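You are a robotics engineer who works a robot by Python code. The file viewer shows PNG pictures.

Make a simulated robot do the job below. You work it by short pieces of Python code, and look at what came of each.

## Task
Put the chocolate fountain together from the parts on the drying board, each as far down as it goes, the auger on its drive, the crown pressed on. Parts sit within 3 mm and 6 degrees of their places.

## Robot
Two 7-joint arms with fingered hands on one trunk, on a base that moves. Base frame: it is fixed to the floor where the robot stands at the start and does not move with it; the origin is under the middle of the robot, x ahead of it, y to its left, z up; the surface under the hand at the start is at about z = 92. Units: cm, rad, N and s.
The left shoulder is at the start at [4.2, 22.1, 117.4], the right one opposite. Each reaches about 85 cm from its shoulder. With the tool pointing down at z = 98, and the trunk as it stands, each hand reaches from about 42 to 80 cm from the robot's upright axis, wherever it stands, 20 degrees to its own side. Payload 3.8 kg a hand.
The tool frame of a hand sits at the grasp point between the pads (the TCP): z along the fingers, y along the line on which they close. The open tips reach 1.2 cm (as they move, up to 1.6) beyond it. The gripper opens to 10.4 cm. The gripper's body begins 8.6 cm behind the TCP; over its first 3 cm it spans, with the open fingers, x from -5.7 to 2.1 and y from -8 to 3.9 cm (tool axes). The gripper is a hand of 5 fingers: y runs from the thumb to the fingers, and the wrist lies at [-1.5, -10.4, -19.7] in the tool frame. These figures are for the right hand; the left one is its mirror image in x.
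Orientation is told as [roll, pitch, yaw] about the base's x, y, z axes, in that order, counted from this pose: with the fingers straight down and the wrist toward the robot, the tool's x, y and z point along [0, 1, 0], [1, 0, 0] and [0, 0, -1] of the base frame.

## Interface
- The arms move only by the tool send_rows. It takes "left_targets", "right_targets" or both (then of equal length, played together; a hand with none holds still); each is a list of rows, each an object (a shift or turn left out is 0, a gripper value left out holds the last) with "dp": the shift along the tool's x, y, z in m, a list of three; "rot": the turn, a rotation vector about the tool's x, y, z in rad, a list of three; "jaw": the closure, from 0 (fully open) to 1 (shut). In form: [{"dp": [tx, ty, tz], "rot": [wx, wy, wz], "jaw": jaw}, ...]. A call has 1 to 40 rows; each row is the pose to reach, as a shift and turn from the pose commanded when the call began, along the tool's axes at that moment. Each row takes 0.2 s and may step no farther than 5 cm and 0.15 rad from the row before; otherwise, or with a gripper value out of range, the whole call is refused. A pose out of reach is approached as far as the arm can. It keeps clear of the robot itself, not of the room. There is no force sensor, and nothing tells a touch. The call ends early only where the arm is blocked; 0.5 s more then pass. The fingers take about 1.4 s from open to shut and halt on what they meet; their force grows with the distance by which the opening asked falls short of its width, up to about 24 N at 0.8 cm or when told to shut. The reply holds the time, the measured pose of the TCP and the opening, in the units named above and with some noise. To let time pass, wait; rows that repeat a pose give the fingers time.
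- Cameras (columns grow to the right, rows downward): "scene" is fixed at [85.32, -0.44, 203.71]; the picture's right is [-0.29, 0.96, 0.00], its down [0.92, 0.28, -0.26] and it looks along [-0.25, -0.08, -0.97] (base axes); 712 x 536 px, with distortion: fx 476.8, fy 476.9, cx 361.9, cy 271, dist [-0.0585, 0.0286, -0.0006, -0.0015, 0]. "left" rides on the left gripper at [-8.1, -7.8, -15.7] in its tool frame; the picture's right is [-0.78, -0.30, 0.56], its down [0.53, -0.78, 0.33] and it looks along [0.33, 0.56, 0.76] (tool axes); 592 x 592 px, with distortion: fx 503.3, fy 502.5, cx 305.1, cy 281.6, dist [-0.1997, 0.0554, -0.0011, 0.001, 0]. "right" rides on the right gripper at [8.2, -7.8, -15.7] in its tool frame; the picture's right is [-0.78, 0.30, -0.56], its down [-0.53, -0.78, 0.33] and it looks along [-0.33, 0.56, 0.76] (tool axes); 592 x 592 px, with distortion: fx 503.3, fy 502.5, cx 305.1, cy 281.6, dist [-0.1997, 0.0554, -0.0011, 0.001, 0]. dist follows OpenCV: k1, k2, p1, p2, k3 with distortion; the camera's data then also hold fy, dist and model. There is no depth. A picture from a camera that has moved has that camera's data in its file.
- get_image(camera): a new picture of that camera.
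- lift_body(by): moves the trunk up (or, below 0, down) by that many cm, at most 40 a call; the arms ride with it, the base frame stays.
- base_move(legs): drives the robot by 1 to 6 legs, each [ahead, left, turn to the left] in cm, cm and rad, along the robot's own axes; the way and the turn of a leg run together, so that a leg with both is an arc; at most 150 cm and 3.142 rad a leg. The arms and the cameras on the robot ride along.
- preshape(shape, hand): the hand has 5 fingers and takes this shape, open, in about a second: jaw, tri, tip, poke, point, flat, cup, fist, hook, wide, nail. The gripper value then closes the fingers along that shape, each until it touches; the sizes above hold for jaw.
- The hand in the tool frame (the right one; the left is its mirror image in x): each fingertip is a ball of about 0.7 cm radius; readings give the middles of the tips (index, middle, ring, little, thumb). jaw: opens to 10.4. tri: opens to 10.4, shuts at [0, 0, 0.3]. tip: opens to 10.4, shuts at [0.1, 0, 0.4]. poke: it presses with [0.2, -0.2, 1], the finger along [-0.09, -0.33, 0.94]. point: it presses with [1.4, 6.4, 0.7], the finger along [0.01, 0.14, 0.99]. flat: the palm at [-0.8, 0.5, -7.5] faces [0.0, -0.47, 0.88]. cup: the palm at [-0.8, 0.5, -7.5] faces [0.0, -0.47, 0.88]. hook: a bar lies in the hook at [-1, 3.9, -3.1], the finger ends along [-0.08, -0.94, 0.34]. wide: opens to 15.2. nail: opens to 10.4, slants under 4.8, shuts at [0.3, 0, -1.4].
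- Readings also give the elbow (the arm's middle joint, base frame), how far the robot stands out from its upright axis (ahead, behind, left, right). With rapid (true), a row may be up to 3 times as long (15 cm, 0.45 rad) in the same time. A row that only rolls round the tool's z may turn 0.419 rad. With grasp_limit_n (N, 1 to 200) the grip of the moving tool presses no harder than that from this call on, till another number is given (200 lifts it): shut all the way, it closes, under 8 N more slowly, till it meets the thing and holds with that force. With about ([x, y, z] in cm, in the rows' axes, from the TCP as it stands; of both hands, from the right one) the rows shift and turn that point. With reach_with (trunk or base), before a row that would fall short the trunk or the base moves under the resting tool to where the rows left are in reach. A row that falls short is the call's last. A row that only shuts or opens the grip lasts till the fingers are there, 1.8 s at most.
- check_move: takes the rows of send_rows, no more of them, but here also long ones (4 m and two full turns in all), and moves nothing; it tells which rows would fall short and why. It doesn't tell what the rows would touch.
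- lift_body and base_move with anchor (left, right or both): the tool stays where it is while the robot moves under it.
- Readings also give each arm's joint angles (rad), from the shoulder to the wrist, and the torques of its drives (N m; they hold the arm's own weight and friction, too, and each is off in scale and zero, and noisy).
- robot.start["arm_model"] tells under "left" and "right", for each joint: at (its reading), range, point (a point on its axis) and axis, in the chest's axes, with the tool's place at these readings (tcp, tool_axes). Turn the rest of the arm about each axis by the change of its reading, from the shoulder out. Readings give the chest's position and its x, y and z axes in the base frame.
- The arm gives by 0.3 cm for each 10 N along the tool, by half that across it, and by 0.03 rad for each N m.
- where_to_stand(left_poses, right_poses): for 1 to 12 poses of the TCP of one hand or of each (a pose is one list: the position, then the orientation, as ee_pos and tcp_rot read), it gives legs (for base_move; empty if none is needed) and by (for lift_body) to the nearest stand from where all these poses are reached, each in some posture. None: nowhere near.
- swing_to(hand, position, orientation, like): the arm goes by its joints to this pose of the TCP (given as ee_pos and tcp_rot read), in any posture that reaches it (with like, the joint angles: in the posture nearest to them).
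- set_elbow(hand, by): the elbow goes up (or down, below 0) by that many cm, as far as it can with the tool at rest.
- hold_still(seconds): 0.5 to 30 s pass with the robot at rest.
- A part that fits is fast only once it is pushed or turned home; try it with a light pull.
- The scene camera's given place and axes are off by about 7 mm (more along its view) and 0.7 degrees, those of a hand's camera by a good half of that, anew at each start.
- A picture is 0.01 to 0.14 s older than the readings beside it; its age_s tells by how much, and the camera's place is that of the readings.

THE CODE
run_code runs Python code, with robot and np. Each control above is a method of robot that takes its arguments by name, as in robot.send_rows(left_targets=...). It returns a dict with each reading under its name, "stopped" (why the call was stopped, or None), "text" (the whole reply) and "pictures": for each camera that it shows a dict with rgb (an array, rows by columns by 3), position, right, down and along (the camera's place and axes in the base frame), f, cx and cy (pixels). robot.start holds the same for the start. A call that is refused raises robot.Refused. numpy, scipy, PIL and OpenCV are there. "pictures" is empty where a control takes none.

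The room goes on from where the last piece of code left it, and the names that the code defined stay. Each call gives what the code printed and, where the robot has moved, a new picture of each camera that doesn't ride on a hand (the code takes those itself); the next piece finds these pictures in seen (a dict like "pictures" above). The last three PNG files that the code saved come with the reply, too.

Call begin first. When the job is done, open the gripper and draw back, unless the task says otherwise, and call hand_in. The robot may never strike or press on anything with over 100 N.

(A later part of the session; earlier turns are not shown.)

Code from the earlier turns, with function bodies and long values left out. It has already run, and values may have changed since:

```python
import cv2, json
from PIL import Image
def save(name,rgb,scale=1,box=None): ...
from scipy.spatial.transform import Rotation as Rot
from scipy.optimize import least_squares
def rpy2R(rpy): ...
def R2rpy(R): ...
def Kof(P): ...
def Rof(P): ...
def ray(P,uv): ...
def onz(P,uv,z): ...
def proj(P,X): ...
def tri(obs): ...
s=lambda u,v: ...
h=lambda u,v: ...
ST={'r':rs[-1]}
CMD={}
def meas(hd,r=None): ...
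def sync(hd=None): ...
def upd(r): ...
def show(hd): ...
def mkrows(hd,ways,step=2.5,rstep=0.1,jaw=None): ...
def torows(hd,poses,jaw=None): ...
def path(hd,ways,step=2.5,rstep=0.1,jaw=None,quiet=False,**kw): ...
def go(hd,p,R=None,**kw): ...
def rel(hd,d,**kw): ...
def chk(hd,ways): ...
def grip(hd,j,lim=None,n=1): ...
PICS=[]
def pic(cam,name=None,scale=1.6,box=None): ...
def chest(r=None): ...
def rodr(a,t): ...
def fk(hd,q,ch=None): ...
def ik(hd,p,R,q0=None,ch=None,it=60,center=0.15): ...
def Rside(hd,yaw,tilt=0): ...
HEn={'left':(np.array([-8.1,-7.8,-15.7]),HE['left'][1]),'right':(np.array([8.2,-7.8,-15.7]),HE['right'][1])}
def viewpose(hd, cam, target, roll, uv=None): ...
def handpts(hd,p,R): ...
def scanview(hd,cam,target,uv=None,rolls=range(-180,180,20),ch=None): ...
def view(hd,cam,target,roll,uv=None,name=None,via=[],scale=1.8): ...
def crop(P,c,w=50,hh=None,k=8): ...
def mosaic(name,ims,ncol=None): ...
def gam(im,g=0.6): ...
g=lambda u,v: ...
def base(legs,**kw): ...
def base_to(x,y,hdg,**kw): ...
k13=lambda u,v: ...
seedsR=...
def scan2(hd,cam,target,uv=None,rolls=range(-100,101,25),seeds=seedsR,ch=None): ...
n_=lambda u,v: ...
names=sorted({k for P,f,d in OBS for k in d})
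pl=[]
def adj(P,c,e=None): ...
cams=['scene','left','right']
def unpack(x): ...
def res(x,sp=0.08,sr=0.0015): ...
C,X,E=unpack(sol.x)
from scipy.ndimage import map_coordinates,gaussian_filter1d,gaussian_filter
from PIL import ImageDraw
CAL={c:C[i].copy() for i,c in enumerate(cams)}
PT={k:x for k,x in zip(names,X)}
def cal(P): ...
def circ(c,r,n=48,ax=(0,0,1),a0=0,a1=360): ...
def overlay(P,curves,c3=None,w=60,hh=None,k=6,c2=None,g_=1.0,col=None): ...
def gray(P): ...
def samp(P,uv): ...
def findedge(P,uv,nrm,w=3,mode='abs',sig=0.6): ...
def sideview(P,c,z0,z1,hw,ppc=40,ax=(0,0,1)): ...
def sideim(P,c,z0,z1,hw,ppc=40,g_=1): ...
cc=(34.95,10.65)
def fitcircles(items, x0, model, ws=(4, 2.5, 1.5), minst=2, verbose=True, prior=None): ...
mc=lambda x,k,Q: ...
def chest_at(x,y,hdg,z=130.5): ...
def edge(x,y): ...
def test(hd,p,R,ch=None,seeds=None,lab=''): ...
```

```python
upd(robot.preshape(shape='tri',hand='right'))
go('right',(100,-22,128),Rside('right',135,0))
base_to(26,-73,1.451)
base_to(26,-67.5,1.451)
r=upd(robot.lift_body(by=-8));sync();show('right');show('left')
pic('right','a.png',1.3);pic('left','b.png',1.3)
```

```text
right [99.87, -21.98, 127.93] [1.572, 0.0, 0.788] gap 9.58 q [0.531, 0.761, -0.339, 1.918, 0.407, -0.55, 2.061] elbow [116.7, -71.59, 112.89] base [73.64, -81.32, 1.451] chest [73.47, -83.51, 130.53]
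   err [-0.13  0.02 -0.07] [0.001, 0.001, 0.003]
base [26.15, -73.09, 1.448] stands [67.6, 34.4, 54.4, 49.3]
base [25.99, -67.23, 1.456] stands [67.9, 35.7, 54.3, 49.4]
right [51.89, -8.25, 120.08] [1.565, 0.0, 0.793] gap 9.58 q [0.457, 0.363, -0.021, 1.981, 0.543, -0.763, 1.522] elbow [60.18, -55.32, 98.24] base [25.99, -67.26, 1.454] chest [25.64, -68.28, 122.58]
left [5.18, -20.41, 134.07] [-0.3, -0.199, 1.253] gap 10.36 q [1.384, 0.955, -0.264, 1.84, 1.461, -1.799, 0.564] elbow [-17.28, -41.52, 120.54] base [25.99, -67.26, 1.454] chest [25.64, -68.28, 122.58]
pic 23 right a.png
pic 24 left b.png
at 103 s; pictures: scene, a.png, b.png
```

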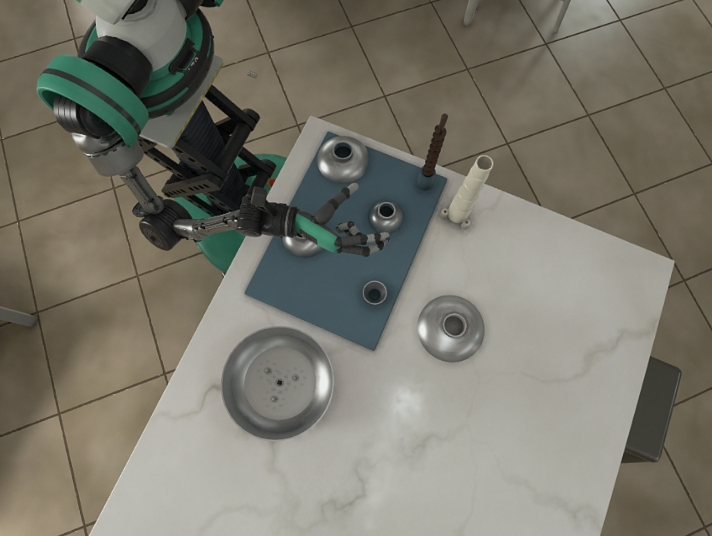

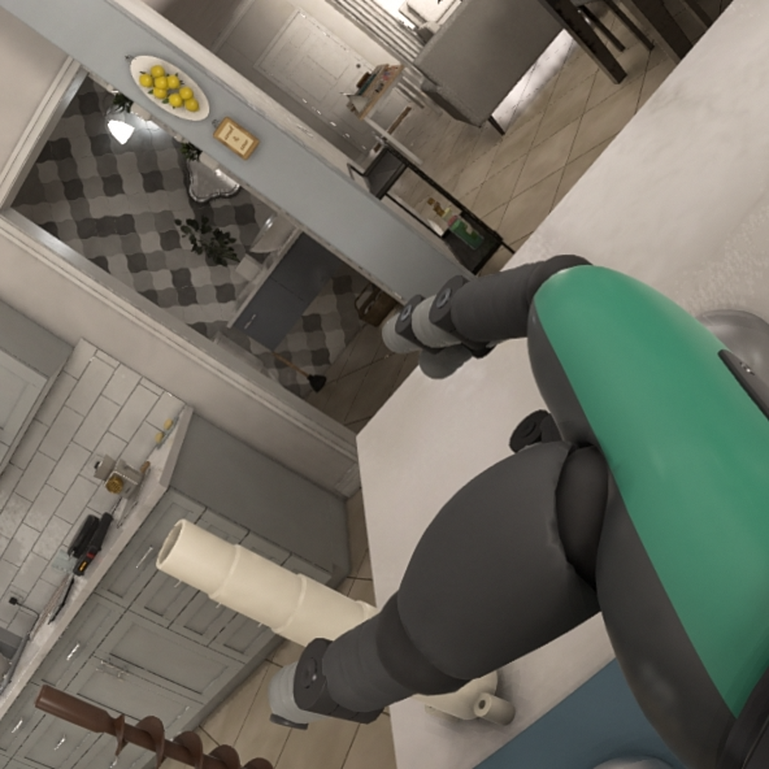

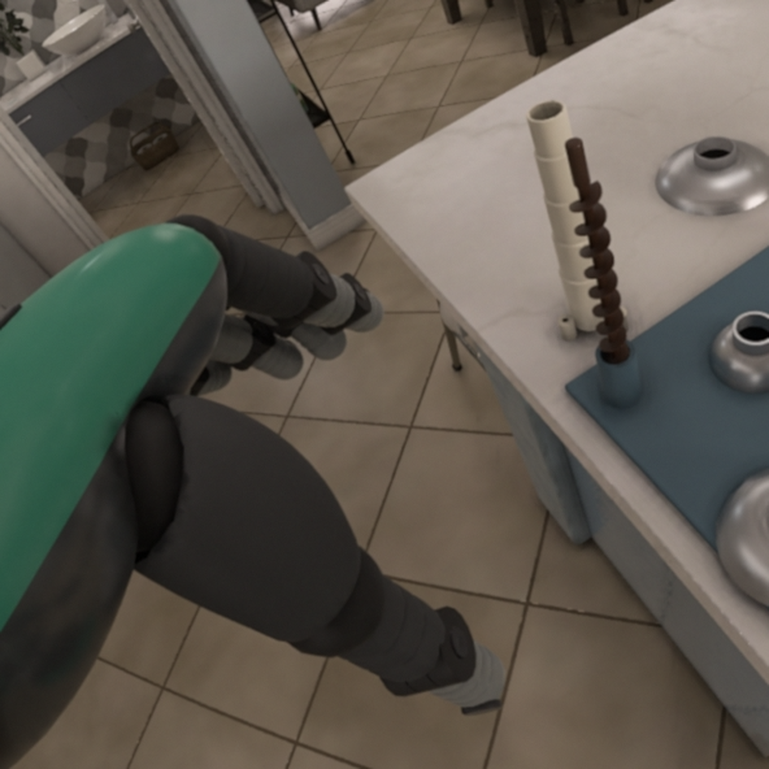

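```python
def elbow(hd,by):
    try:r=upd(robot.set_elbow(hand=hd,by=by));show(hd)
    except robot.Refused as e:print('refused',e)
elbow('right',14)
grip('right',0.0,n=2)
Rg=Rside('right',150,0);zg=Rg[:,2]
pg=np.array([34.95,10.65,108.4])-0.25*zg
print(chk('right',[(pg-10*zg+[0,0,8],Rg),(pg-9*zg,Rg),(pg,Rg)]))
go('right',pg-10*zg+[0,0,8],Rg,step=2)
```

```text
right [51.88, -8.14, 119.89] [1.566, 0.0, 0.791] gap 9.58 q [0.778, 1.058, -0.672, 1.979, 0.161, -0.499, 2.609] elbow [74.11, -57.7, 111.62] base [25.99, -67.27, 1.454] chest [25.64, -68.26, 122.55]
gap 9.58 tips [[0.87, 5.87, 0.32], [-0.84, 5.91, 0.41], [-2.52, -0.77, -5.49], [-3.63, -0.82, -6.17], [-0.02, -5.98, 0.02]]
every row is in reach
right fingertips at the last pose, as now bent (base frame): [[37.8, 15.9, 109.2], [37.8, 16.0, 107.5], [39.6, 7.4, 105.9], [40.1, 6.9, 104.8], [32.1, 5.6, 108.4]]
right [43.82, 5.64, 116.28] [1.576, -0.004, 1.045] gap 9.58 q [1.33, 0.634, -1.274, 1.189, 0.534, 0.0, 2.335] elbow [65.79, -44.6, 115.42] base [25.99, -67.27, 1.454] chest [25.65, -68.25, 122.53]
   err [-0.01  0.11 -0.12] [0.006, 0.002, -0.002]
at 110 s; pictures: scene
```

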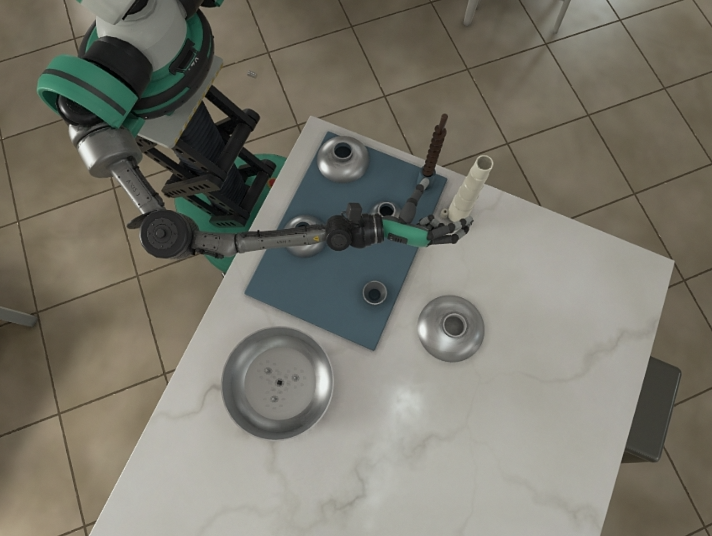

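```python
go('right',pg-7*zg,Rg,step=1.5,jaw=0.25)
upd(robot.hold_still(seconds=0.5))
P=pic('right')
SEC=[(0.9,8.75,2.56),(8.95,13.75,2.37),(13.95,18.75,2.15),(18.95,23.75,1.94),(23.95,27.8,1.73)]
def colcurves(Q,b,ax=(0,0,1),yaw=47.8):
    ax=np.array(ax,float);ax/=np.linalg.norm(ax);b=np.array(b,float);out=[]
    d=b-Q['position'];d-=ax*(d@ax);D=np.linalg.norm(d);d/=D;u=np.cross(d,ax)
    for z0,z1,r in SEC:
        for sg in (-1,1):
            sn=r/D;off=r*(sg*u*np.sqrt(1-sn*sn)-d*sn)
            out.append(b+off+np.outer(np.linspace(z0+.2,z1-.2,12),ax))
    out.append(circ(b+27.8*ax,1.73,40,ax))
    for c in circ(b,3.45,3,ax,yaw,yaw+240): out+= [circ(c+2.8*ax,0.85,24,ax),circ(c,0.85,24,ax)]
    return out
b0=np.array([34.95,10.67,91.83])
overlay(P,[np.vstack(colcurves(cal(P),b0))],c2=(296,296),w=296,k=2).save('a.png')
```

```text
right [41.26, 7.13, 108.26] [1.576, -0.004, 1.045] gap 7.95 q [1.161, 0.452, -1.145, 0.981, 0.466, 0.106, 2.208] elbow [61.33, -43.6, 110.88] base [25.99, -67.27, 1.454] chest [25.65, -68.23, 122.53]
   err [ 0.03  0.1  -0.14] [0.006, 0.002, -0.002]
at 114 s; pictures: scene, a.png
```

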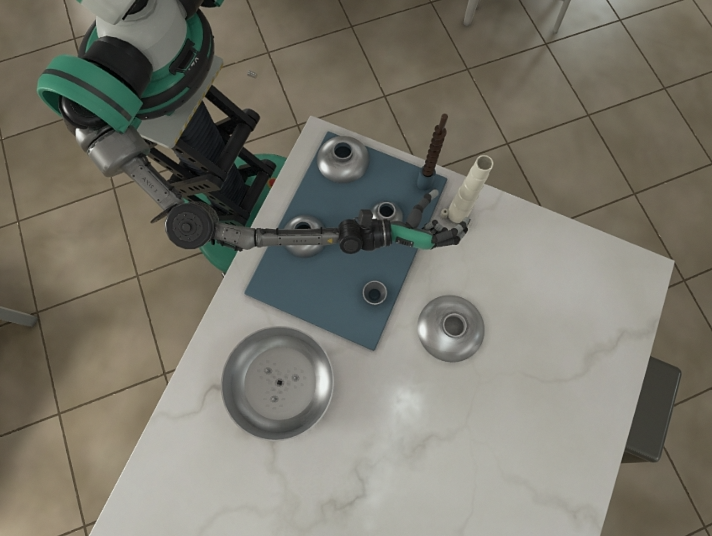

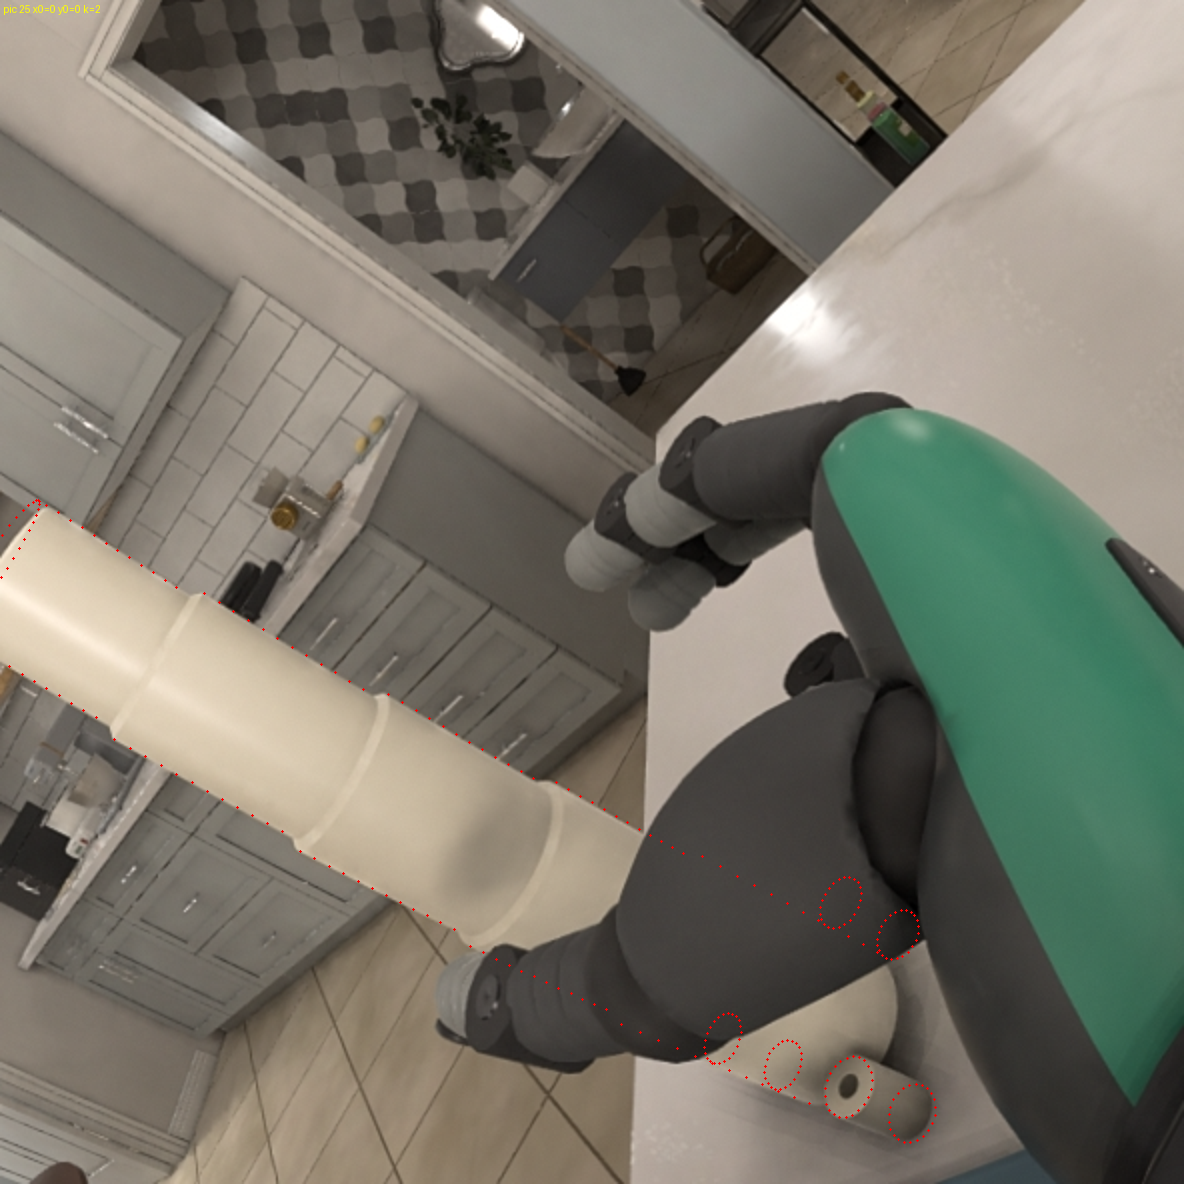

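```python
def campose(hd,P=None):
    P=P or robot.get_image(camera=hd)['pictures'][hd]
    R=Rof(P)@HEn[hd][1].T;return np.array(P['position'])-R@HEn[hd][0],R
def est(hd):
    p1,R1=meas(hd);p2,R2=campose(hd);return (p1+p2)/2,R1
def settle(hd,p,R=None,n=2,tol=0.06,rtol=0.003,**kw):
    p=np.array(p,float)
    for i in range(n):
        pm,Rm=est(hd);e=p-pm;er=np.zeros(3) if R is None else Rot.from_matrix(R@Rm.T).as_rotvec()
        if np.linalg.norm(e)<tol and np.linalg.norm(er)<rtol:break
        go(hd,CMD[hd][0]+e,Rot.from_rotvec(er).as_matrix()@CMD[hd][1],quiet=True,**kw)
    pm,Rm=est(hd);print('settled',hd,pm,'err',pm-p,None if R is None else np.round(Rot.from_matrix(Rm@R.T).as_rotvec(),3).tolist())
go('right',pg-[0.03,0.1,0],Rg,step=1.0)
settle('right',pg,Rg)
grip('right',0.48)
P=pic('right');overlay(P,[np.vstack(colcurves(cal(P),b0))],c2=(296,296),w=296,k=2).save('a.png')
pic('left','b.png',1.6)
```

```text
right [35.11, 10.65, 108.3] [1.574, -0.004, 1.045] gap 7.95 q [1.246, 0.192, -1.182, 0.665, 0.463, 0.157, 2.197] elbow [54.03, -40.22, 112.08] base [25.99, -67.27, 1.454] chest [25.74, -68.26, 122.36]
   err [-0.03  0.22 -0.1 ] [0.005, 0.001, -0.002]
settled right [ 35.25  10.53 108.27] err [ 0.08  0.   -0.13] [-0.004, -0.002, -0.002]
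gap 5.37 tips [[0.86, 3.32, 0.43], [-0.96, 3.4, 0.4], [-2.52, -0.77, -5.49], [-3.59, -0.77, -6.21], [0.01, -3.48, 0.33]]
pic 27 left b.png
at 118 s; pictures: scene, a.png, b.png
```

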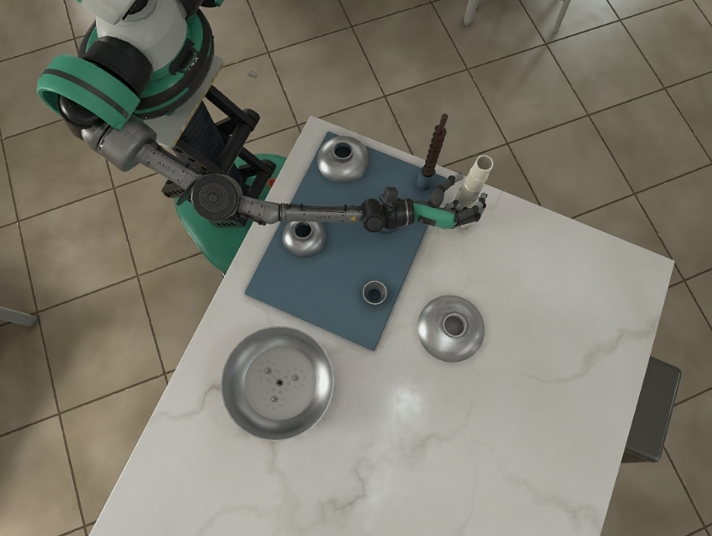

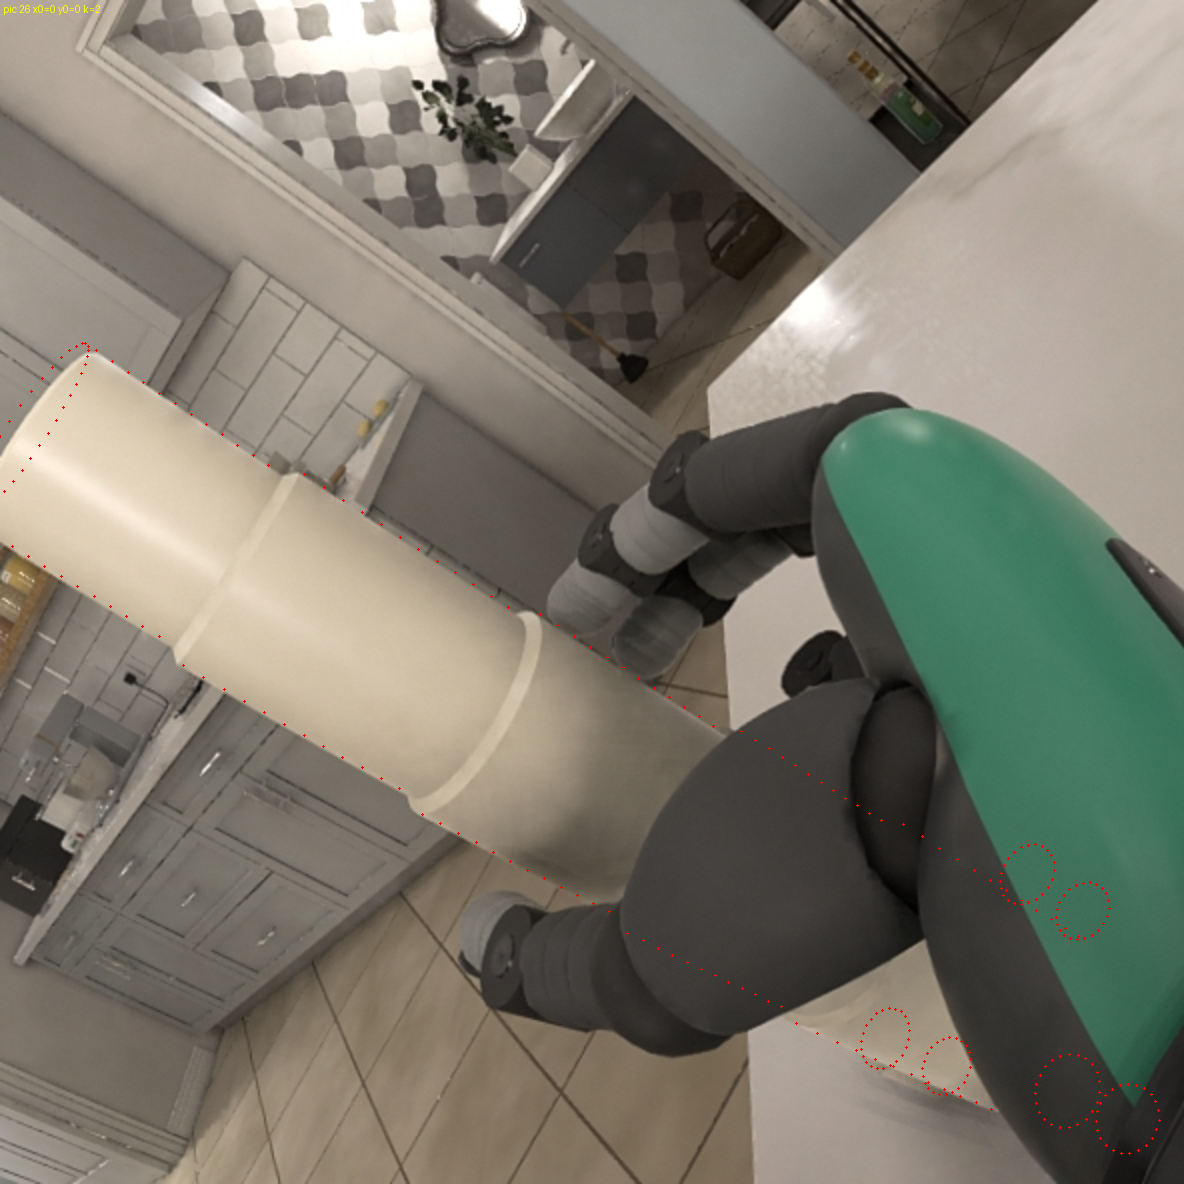

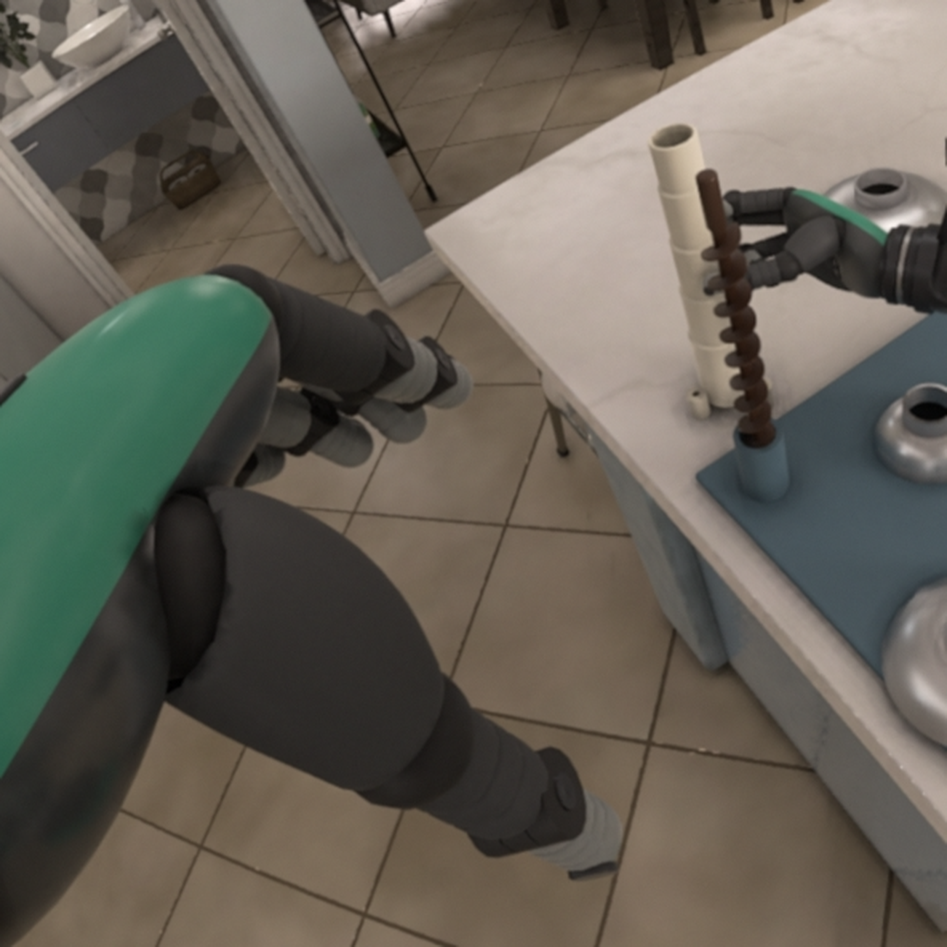

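```python
def colim(P,b,ax=(0,0,1),yaw=47.8,k=2): return overlay(P,[np.vstack(colcurves(cal(P),b,ax,yaw))],c2=(296,296),w=296,k=k)
P0=P
grip('right',1.0,lim=6,n=2)
grip('right',1.0,lim=18,n=2)
P1=pic('right');colim(P1,b0).save('a.png')
rel('right',(0,0,2.5),step=0.6)
P2=pic('right');colim(P2,b0+[0,0,2.5]).save('b.png')
print(ST['r']['right_fingertips'],ST['r']['right_joint torques'],P0['st']['right_joint torques'])
```

```text
gap 3.61 tips [[0.91, 2.52, 0.42], [-0.76, 2.49, 0.4], [-2.46, -0.68, -6.26], [-3.55, -0.63, -6.72], [-0.02, -2.87, 0.33]]
gap 3.41 tips [[0.87, 2.43, 0.46], [-0.76, 2.49, 0.4], [-2.47, -0.52, -6.56], [-3.62, -0.64, -6.98], [-0.01, -2.76, 0.3]]
right [35.28, 10.67, 110.98] [1.567, 0.003, 1.045] gap 3.41 q [1.288, 0.241, -1.213, 0.752, 0.482, 0.086, 2.234] elbow [55.53, -39.97, 113.2] base [25.99, -67.27, 1.456] chest [25.79, -68.25, 122.36]
   err [0.05 0.32 0.  ] [-0.001, 0.0, -0.005]
[[0.87, 2.43, 0.46], [-0.76, 2.49, 0.4], [-2.47, -0.52, -6.56], [-3.62, -0.64, -6.98], [-0.01, -2.76, 0.3]] [21.79, 0.17, 6.21, 3.5, 0.15, 1.32, 0.04] [20.15, -0.23, 5.08, 3.15, 0.06, 1.01, -0.09]
at 122 s; pictures: scene, a.png, b.png
```

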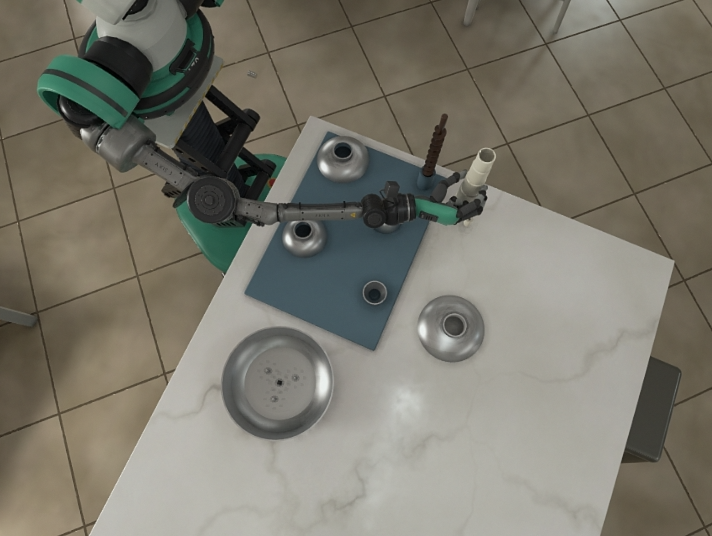

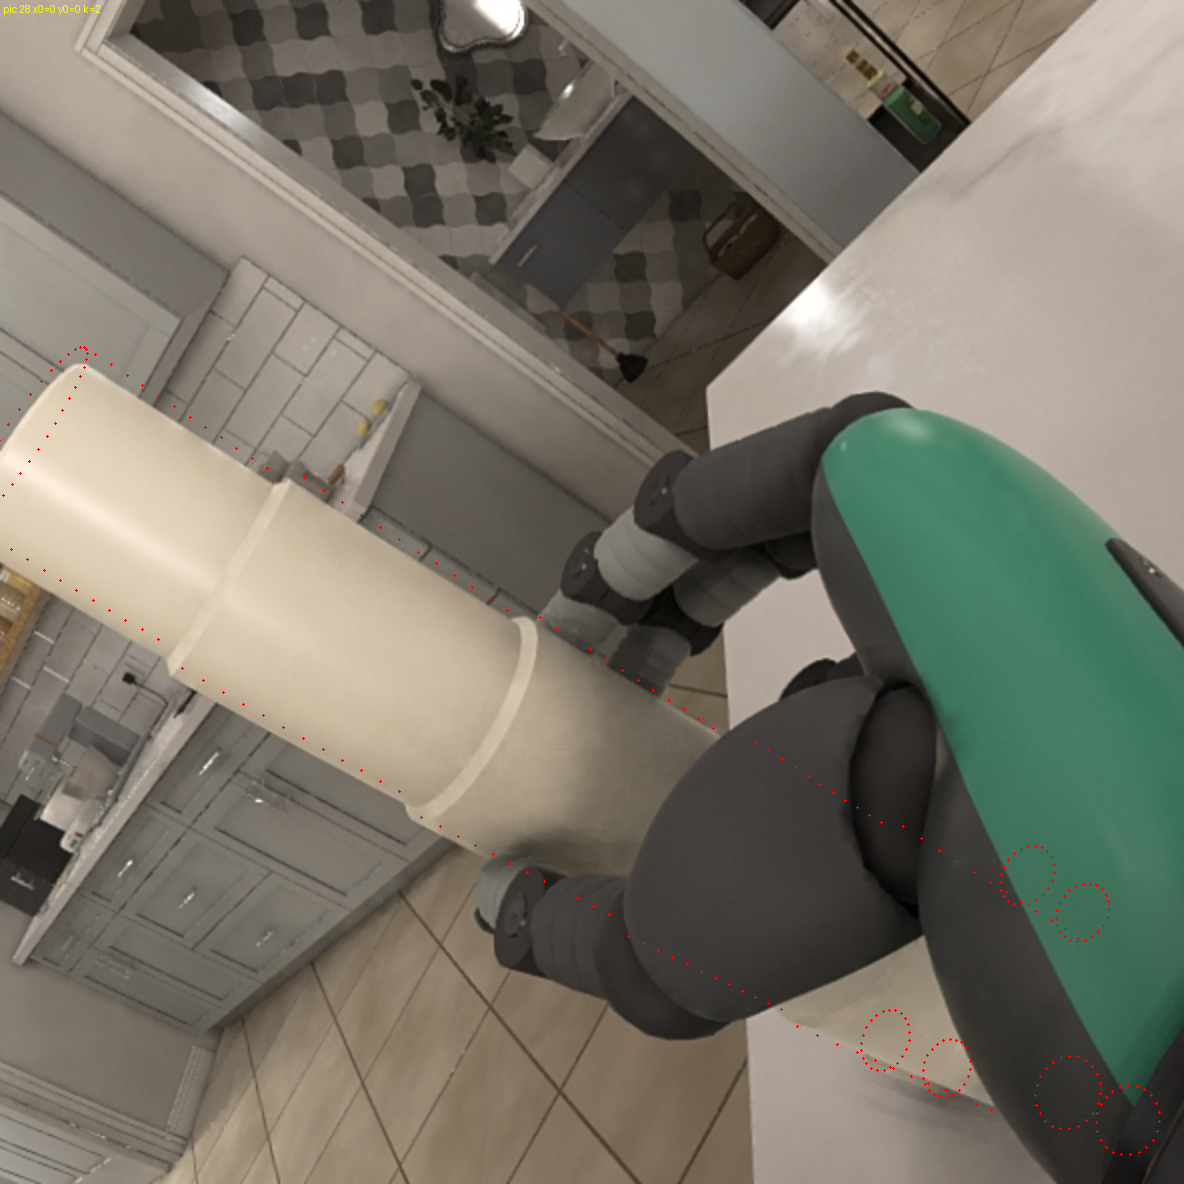

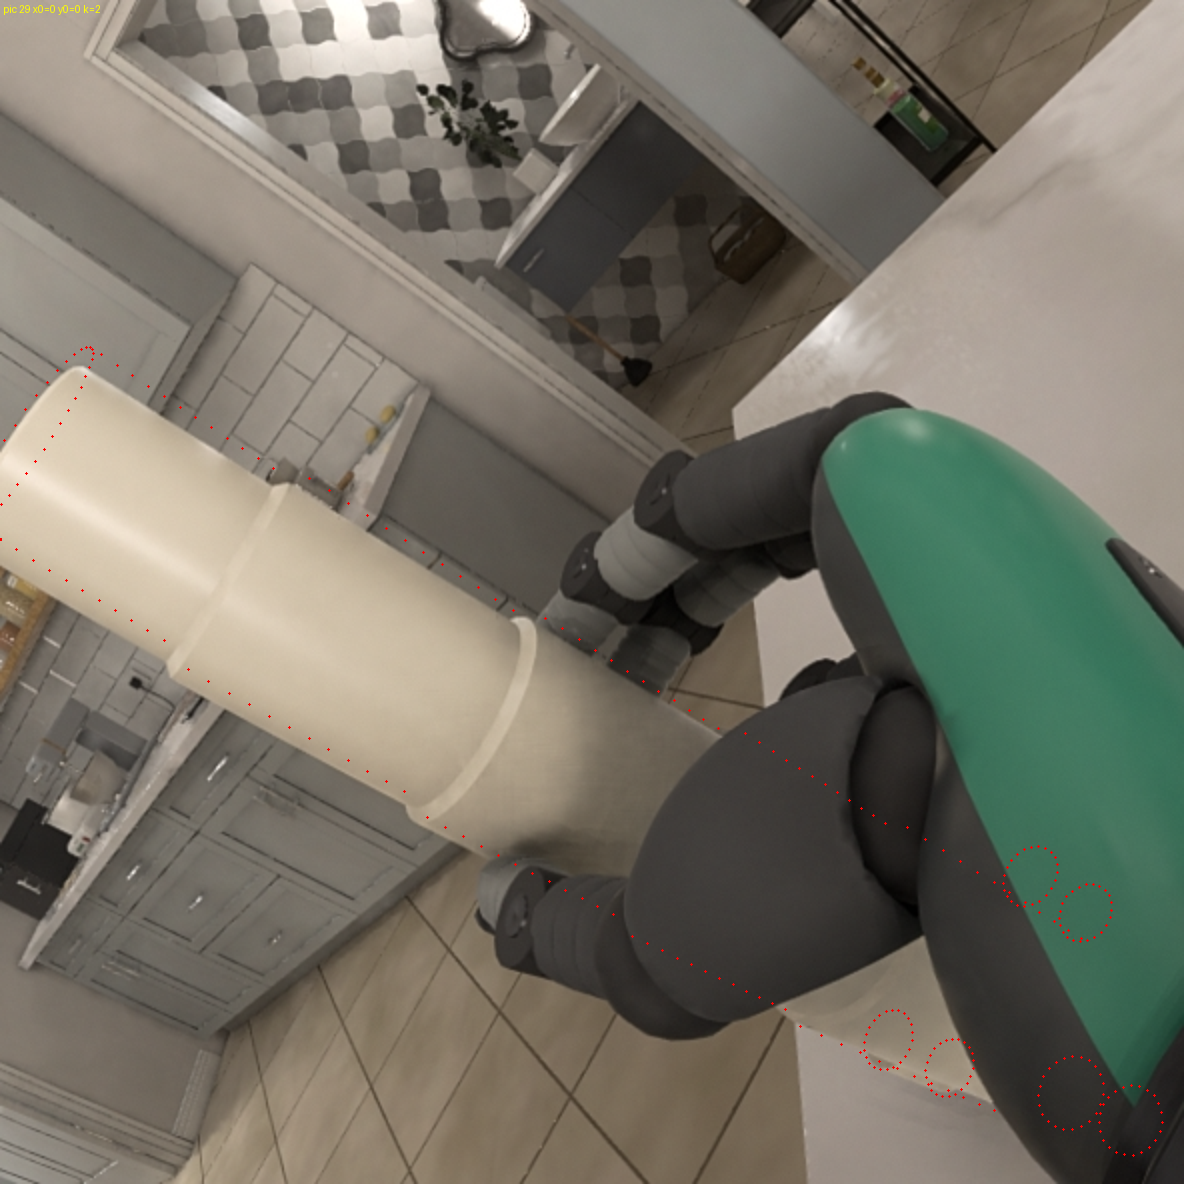

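```python
Rg2=Rside('right',130,0)
path('right',[((38,10,117),Rg),((50,-2,124),Rside('right',140,0)),((50,-8,124),Rg2)],step=1.5,rstep=0.05)
r=upd(robot.lift_body(by=7));sync();show('right')
base([[-12,0,0]])
base_to(68,-85,1.451)
show('right');show('left')
P2=pic('right','a.png',1.3)
```

```text
right [49.99, -8.0, 123.98] [1.573, -0.001, 0.699] gap 3.32 q [0.953, 1.016, -0.778, 2.035, 0.124, -0.73, 2.672] elbow [73.27, -55.08, 113.35] base [25.99, -67.27, 1.454] chest [25.72, -68.3, 122.54]
   err [-0.01  0.   -0.02] [0.002, 0.001, 0.001]
right [50.01, -7.9, 130.76] [1.572, -0.002, 0.699] gap 3.28 q [0.545, 0.401, -0.166, 1.977, 0.278, -0.827, 1.82] elbow [60.74, -53.72, 107.64] base [25.99, -67.28, 1.454] chest [25.53, -69.6, 129.66]
base [24.3, -79.33, 1.452] stands [65.0, 39.1, 52.3, 39.9]
base [68.39, -84.95, 1.455] stands [63.7, 39.1, 52.3, 39.9]
right [92.4, -25.35, 131.0] [1.576, -0.001, 0.698] gap 0.02 q [0.546, 0.403, -0.168, 1.977, 0.276, -0.829, 1.826] elbow [103.33, -71.13, 107.68] base [68.39, -84.95, 1.455] chest [67.95, -87.16, 129.59]
left [47.48, -37.99, 140.81] [-0.299, -0.199, 1.255] gap 10.36 q [1.323, 0.904, -0.246, 1.81, 1.405, -1.815, 0.536] elbow [26.08, -59.38, 127.33] base [68.39, -84.95, 1.455] chest [67.95, -87.16, 129.59]
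pic 30 right a.png
at 134 s; pictures: scene, a.png
```

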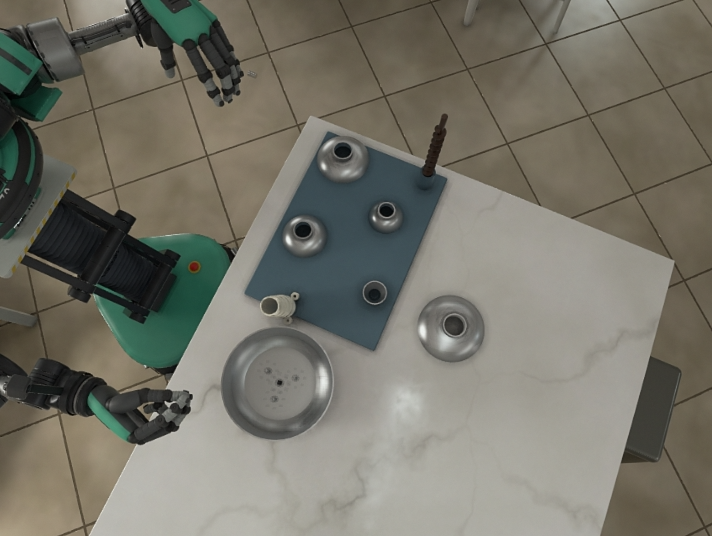

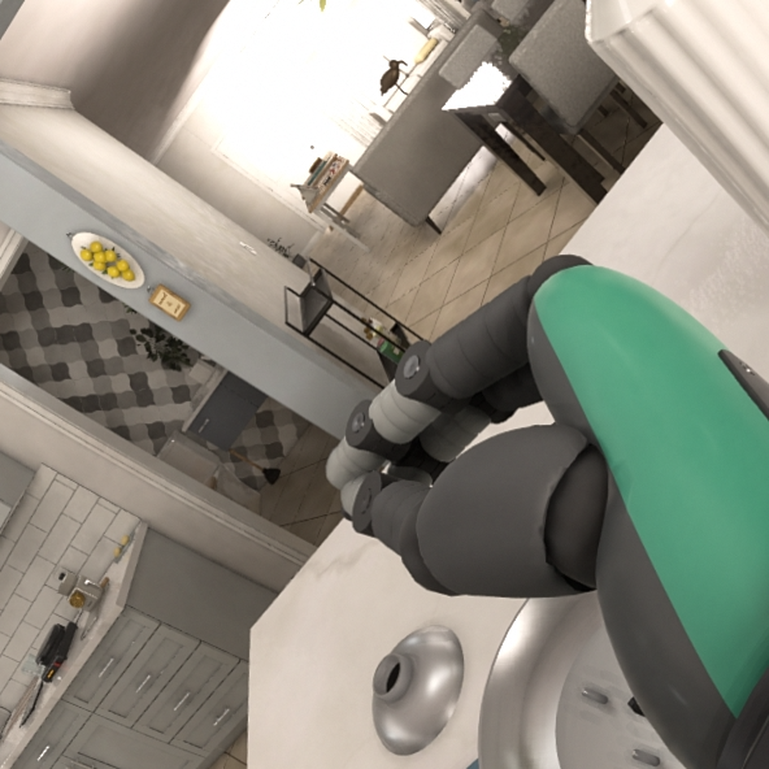

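```python
upd(robot.hold_still(seconds=1))
Sx=pic('scene')
d=np.abs(Sx['rgb'].astype(float)-PICS[8]['rgb'].astype(float)).mean(2)
mosaic('a.png',[crop(Sx,(285,330),75,110,4)[0],crop(PICS[8],(285,330),75,110,4)[0]])
Q=cal(Sx);print(onz(Q,(270,305),120.6),onz(Q,(295,296),95.6),onz(Q,(289,319),95.6))
pic('left','b.png',1.6)
scan2('left',(50,-46,124),(69,-21,103),rolls=range(-60,61,30),seeds={'c':None})
```

```text
[ 74.23 -19.94 120.6 ] [ 67.05 -20.97  95.6 ] [ 72.56 -20.56  95.6 ]
pic 32 left b.png
-60 c tcp [ 59.17 -39.36 108.35] mg 0.16 q [-0.14  0.58  0.01  2.35  0.72 -1.03  1.55] elbow [ 30.47 -79.89 104.9 ] minz 102.5
-30 c tcp [ 55.8  -37.3  107.77] mg 0.29 q [-0.07  0.75  0.04  2.23  0.94 -0.95  1.  ] elbow [ 26.78 -77.29 107.97] minz 105.7
0 c tcp [ 53.26 -34.42 108.89] mg 0.41 q [ 0.11  0.88 -0.03  2.11  1.1  -0.94  0.47] elbow [ 24.7  -73.46 111.13] minz 107.2
30 c tcp [ 52.24 -31.51 111.43] mg 0.50 q [ 0.36  0.95 -0.19  2.01  1.19 -0.98 -0.  ] elbow [ 24.09 -69.36 114.16] minz 109.1
60 c tcp [ 53.   -29.34 114.7 ] mg 0.54 q [ 0.63  0.97 -0.38  1.97  1.2  -1.05 -0.41] elbow [ 24.57 -65.71 116.82] minz 112.9
at 135 s; pictures: scene, a.png, b.png
```

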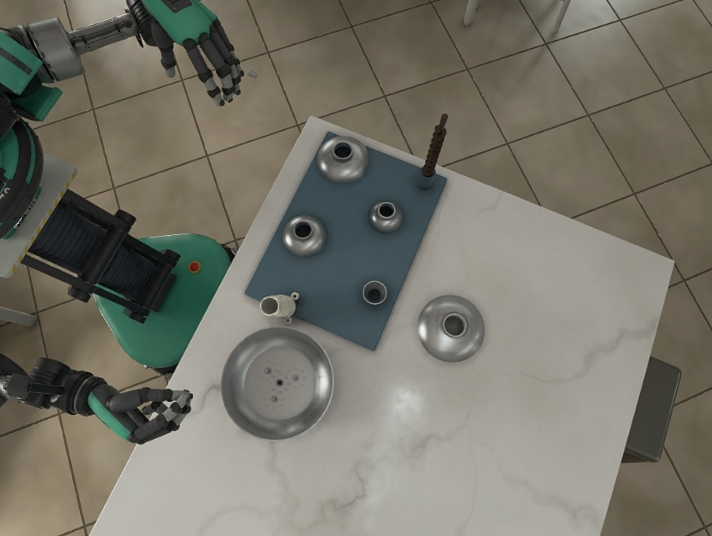

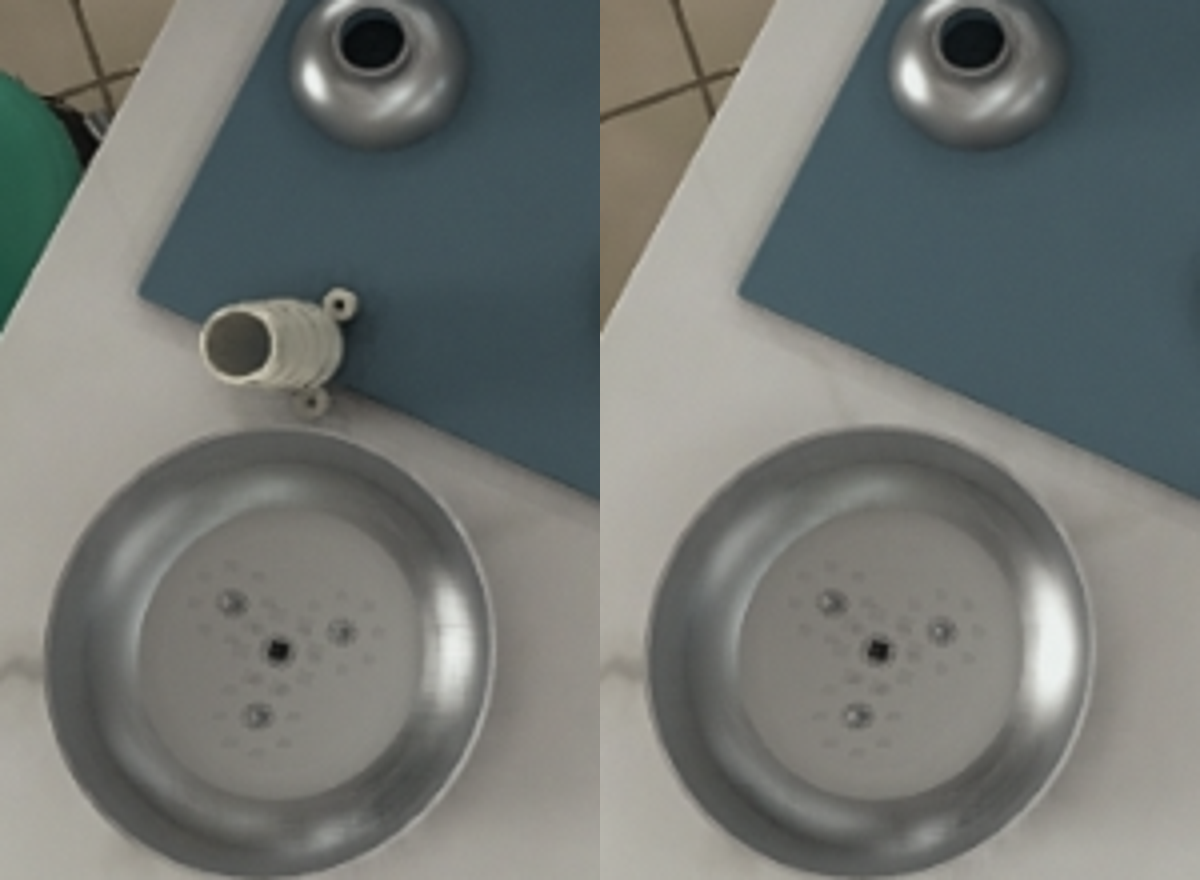

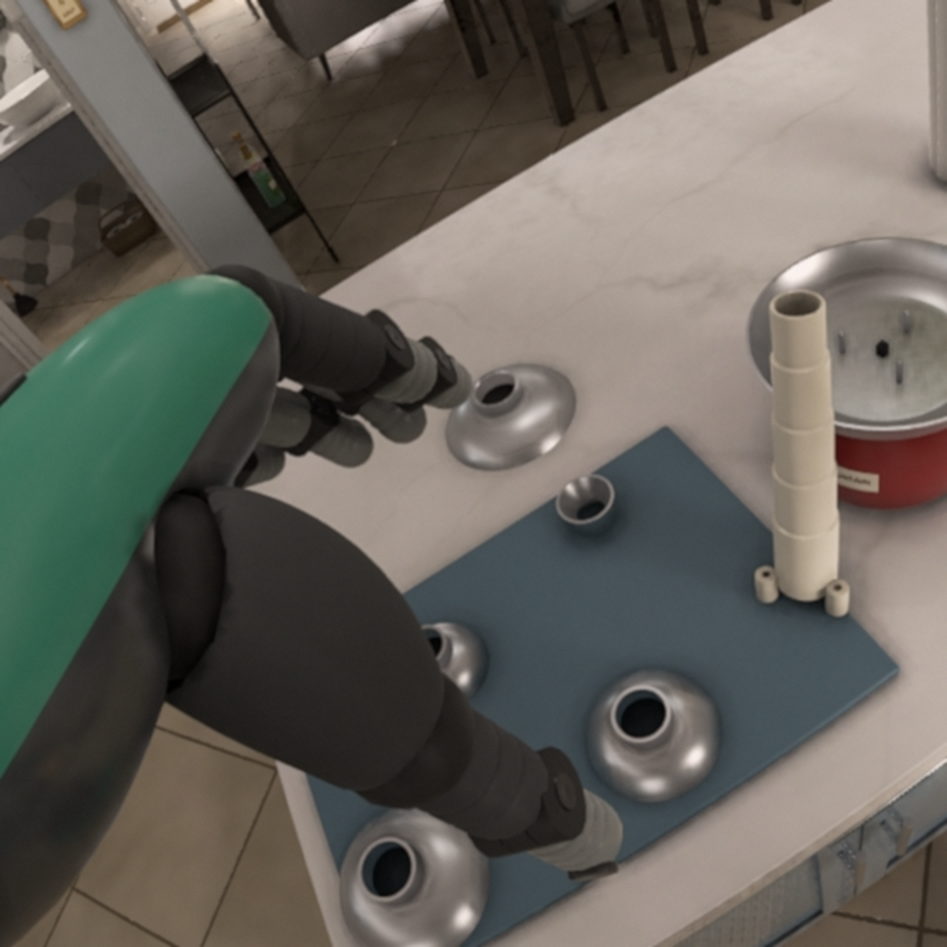

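```python
def axof(a,b): v=np.array([a,b,1.]);return v/np.linalg.norm(v)
SEC=[[0.9,8.7,2.56],[8.95,13.7,2.37],[13.95,18.7,2.15],[18.95,23.7,1.94],[23.95,27.7,1.73]];HC=27.7
def colmodel(x,key,Q):
    b=x[:3];ax=axof(x[3],x[4]);d=b-Q['position'];d=d-ax*(d@ax);D=np.linalg.norm(d);d/=D;u=np.cross(d,ax)
    if key[0]=='s':
        z0,z1,r=SEC[key[1]];r=r+(x[6] if len(x)>6 else 0);sn=r/D;off=r*(key[2]*u*np.sqrt(1-sn*sn)-d*sn)
        return b+off+np.outer(np.linspace(z0+.4,z1-.4,14),ax)
    if key[0]=='sh':
        z=(SEC[key[1]][1]+SEC[key[1]+1][0])/2;r=(SEC[key[1]][2]+SEC[key[1]+1][2])/2;a=np.linspace(-1.1,1.1,16)
        return b+z*ax+r*(np.outer(np.sin(a),u)-np.outer(np.cos(a),d))
    if key[0]=='top': return circ(b+HC*ax,1.63,30,ax)
    if key[0]=='hole':
        c=circ(b,3.42,3,ax,x[5],x[5]+240)[key[1]];return circ(c+2.8*ax,0.31,16,ax)
    if key[0]=='ftop':
        c=circ(b,3.42,3,ax,x[5],x[5]+240)[key[1]];return circ(c+2.8*ax,0.85,24,ax)
def colitems(P,secs=range(5),sh=range(4),top=False,holes=[]):
    return [(P,('s',i,sg),'abs') for i in secs for sg in(-1,1)]+[(P,('sh',i),'ridge') for i in sh]+([(P,('top',),'ridge')] if top else [])+[(P,('hole',i),'abs') for i in holes]
def coldraw(P,x,**kw):
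    Q=cal(P);cv=[colmodel(x,k,Q) for _,k,_ in colitems(P,top=True,holes=range(3))]+[colmodel(x,('ftop',i),Q) for i in range(3)]
    kw=kw or dict(c2=(296,296),w=296,k=2)
    return overlay(P,[np.vstack(cv)],**kw)
def inhand(P,x,hh=16.5):
    p,R=campose('right',P);ax=axof(x[3],x[4]);return R.T@(x[:3]+hh*ax-p),R.T@ax
for i,dz in ((25,0),(26,0),(28,0),(29,2.6)):
    x=fitcircles(colitems(PICS[i],secs=(2,3,4),sh=(2,3)),np.r_[b0+[0,0,dz],0,0,47.8],colmodel,ws=(8,4,2),prior=lambda x:np.array([x[5]-47.8]))
    a,b=inhand(PICS[i],x);print(i,a,np.round(b,3).tolist())
grip('right',0.0,lim=8,n=2)
view('left',(48,-46,128),(70,-21,105),10,uv=(450,230),name='a.png')
view('left',(44,-30,130),(70,-21,105),40,uv=(450,230),name='b.png')
```

```text
fit [34.587, 10.996, 91.803, 0.019, -0.018, 47.8] n 102 med 0.09
25 [ 0.13 -0.09  7.21] [1.0, -0.003, -0.024]
fit [34.769, 10.867, 91.733, 0.01, -0.013, 47.8] n 110 med 0.17
26 [-0.08  0.02  0.36] [1.0, -0.008, -0.02]
fit [34.91, 10.941, 91.768, -0.0, -0.023, 47.8] n 101 med 0.13
28 [-0.06 -0.11  0.35] [1.0, -0.022, -0.016]
fit [34.958, 10.956, 94.345, -0.006, -0.024, 47.8] n 100 med 0.14
29 [-0.07 -0.11  0.34] [1.0, -0.026, -0.012]
gap 9.72 tips [[0.9, 5.4, 0.39], [-0.89, 5.93, 0.4], [-2.48, -0.74, -5.51], [-3.62, -0.91, -6.18], [0.04, -5.9, 0.19]]
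pic 33 left a.png
left [51.83, -32.9, 114.33] [-0.382, -0.36, 1.185] gap 10.36 q [0.258, 0.873, 0.012, 2.053, 1.239, -1.049, 0.208] elbow [25.15, -70.71, 111.97] base [68.37, -84.95, 1.455] chest [67.93, -87.16, 129.64]
  he [ -8.11  -7.87 -15.82] [0.001, 0.0027, 0.0007] cmd err [ 0.19 -0.01  0.04]
pic 34 left b.png
left [53.64, -18.95, 117.36] [0.056, -0.271, 0.195] gap 10.36 q [1.292, 0.459, -0.468, 0.77, 1.48, -1.55, -1.152] elbow [38.0, -53.09, 123.9] base [68.37, -84.95, 1.455] chest [67.93, -87.16, 129.64]
  he [ -8.18  -7.67 -15.82] [0.0013, 0.0009, 0.0027] cmd err [ 0.03  0.   -0.05]
at 148 s; pictures: scene, a.png, b.png
```

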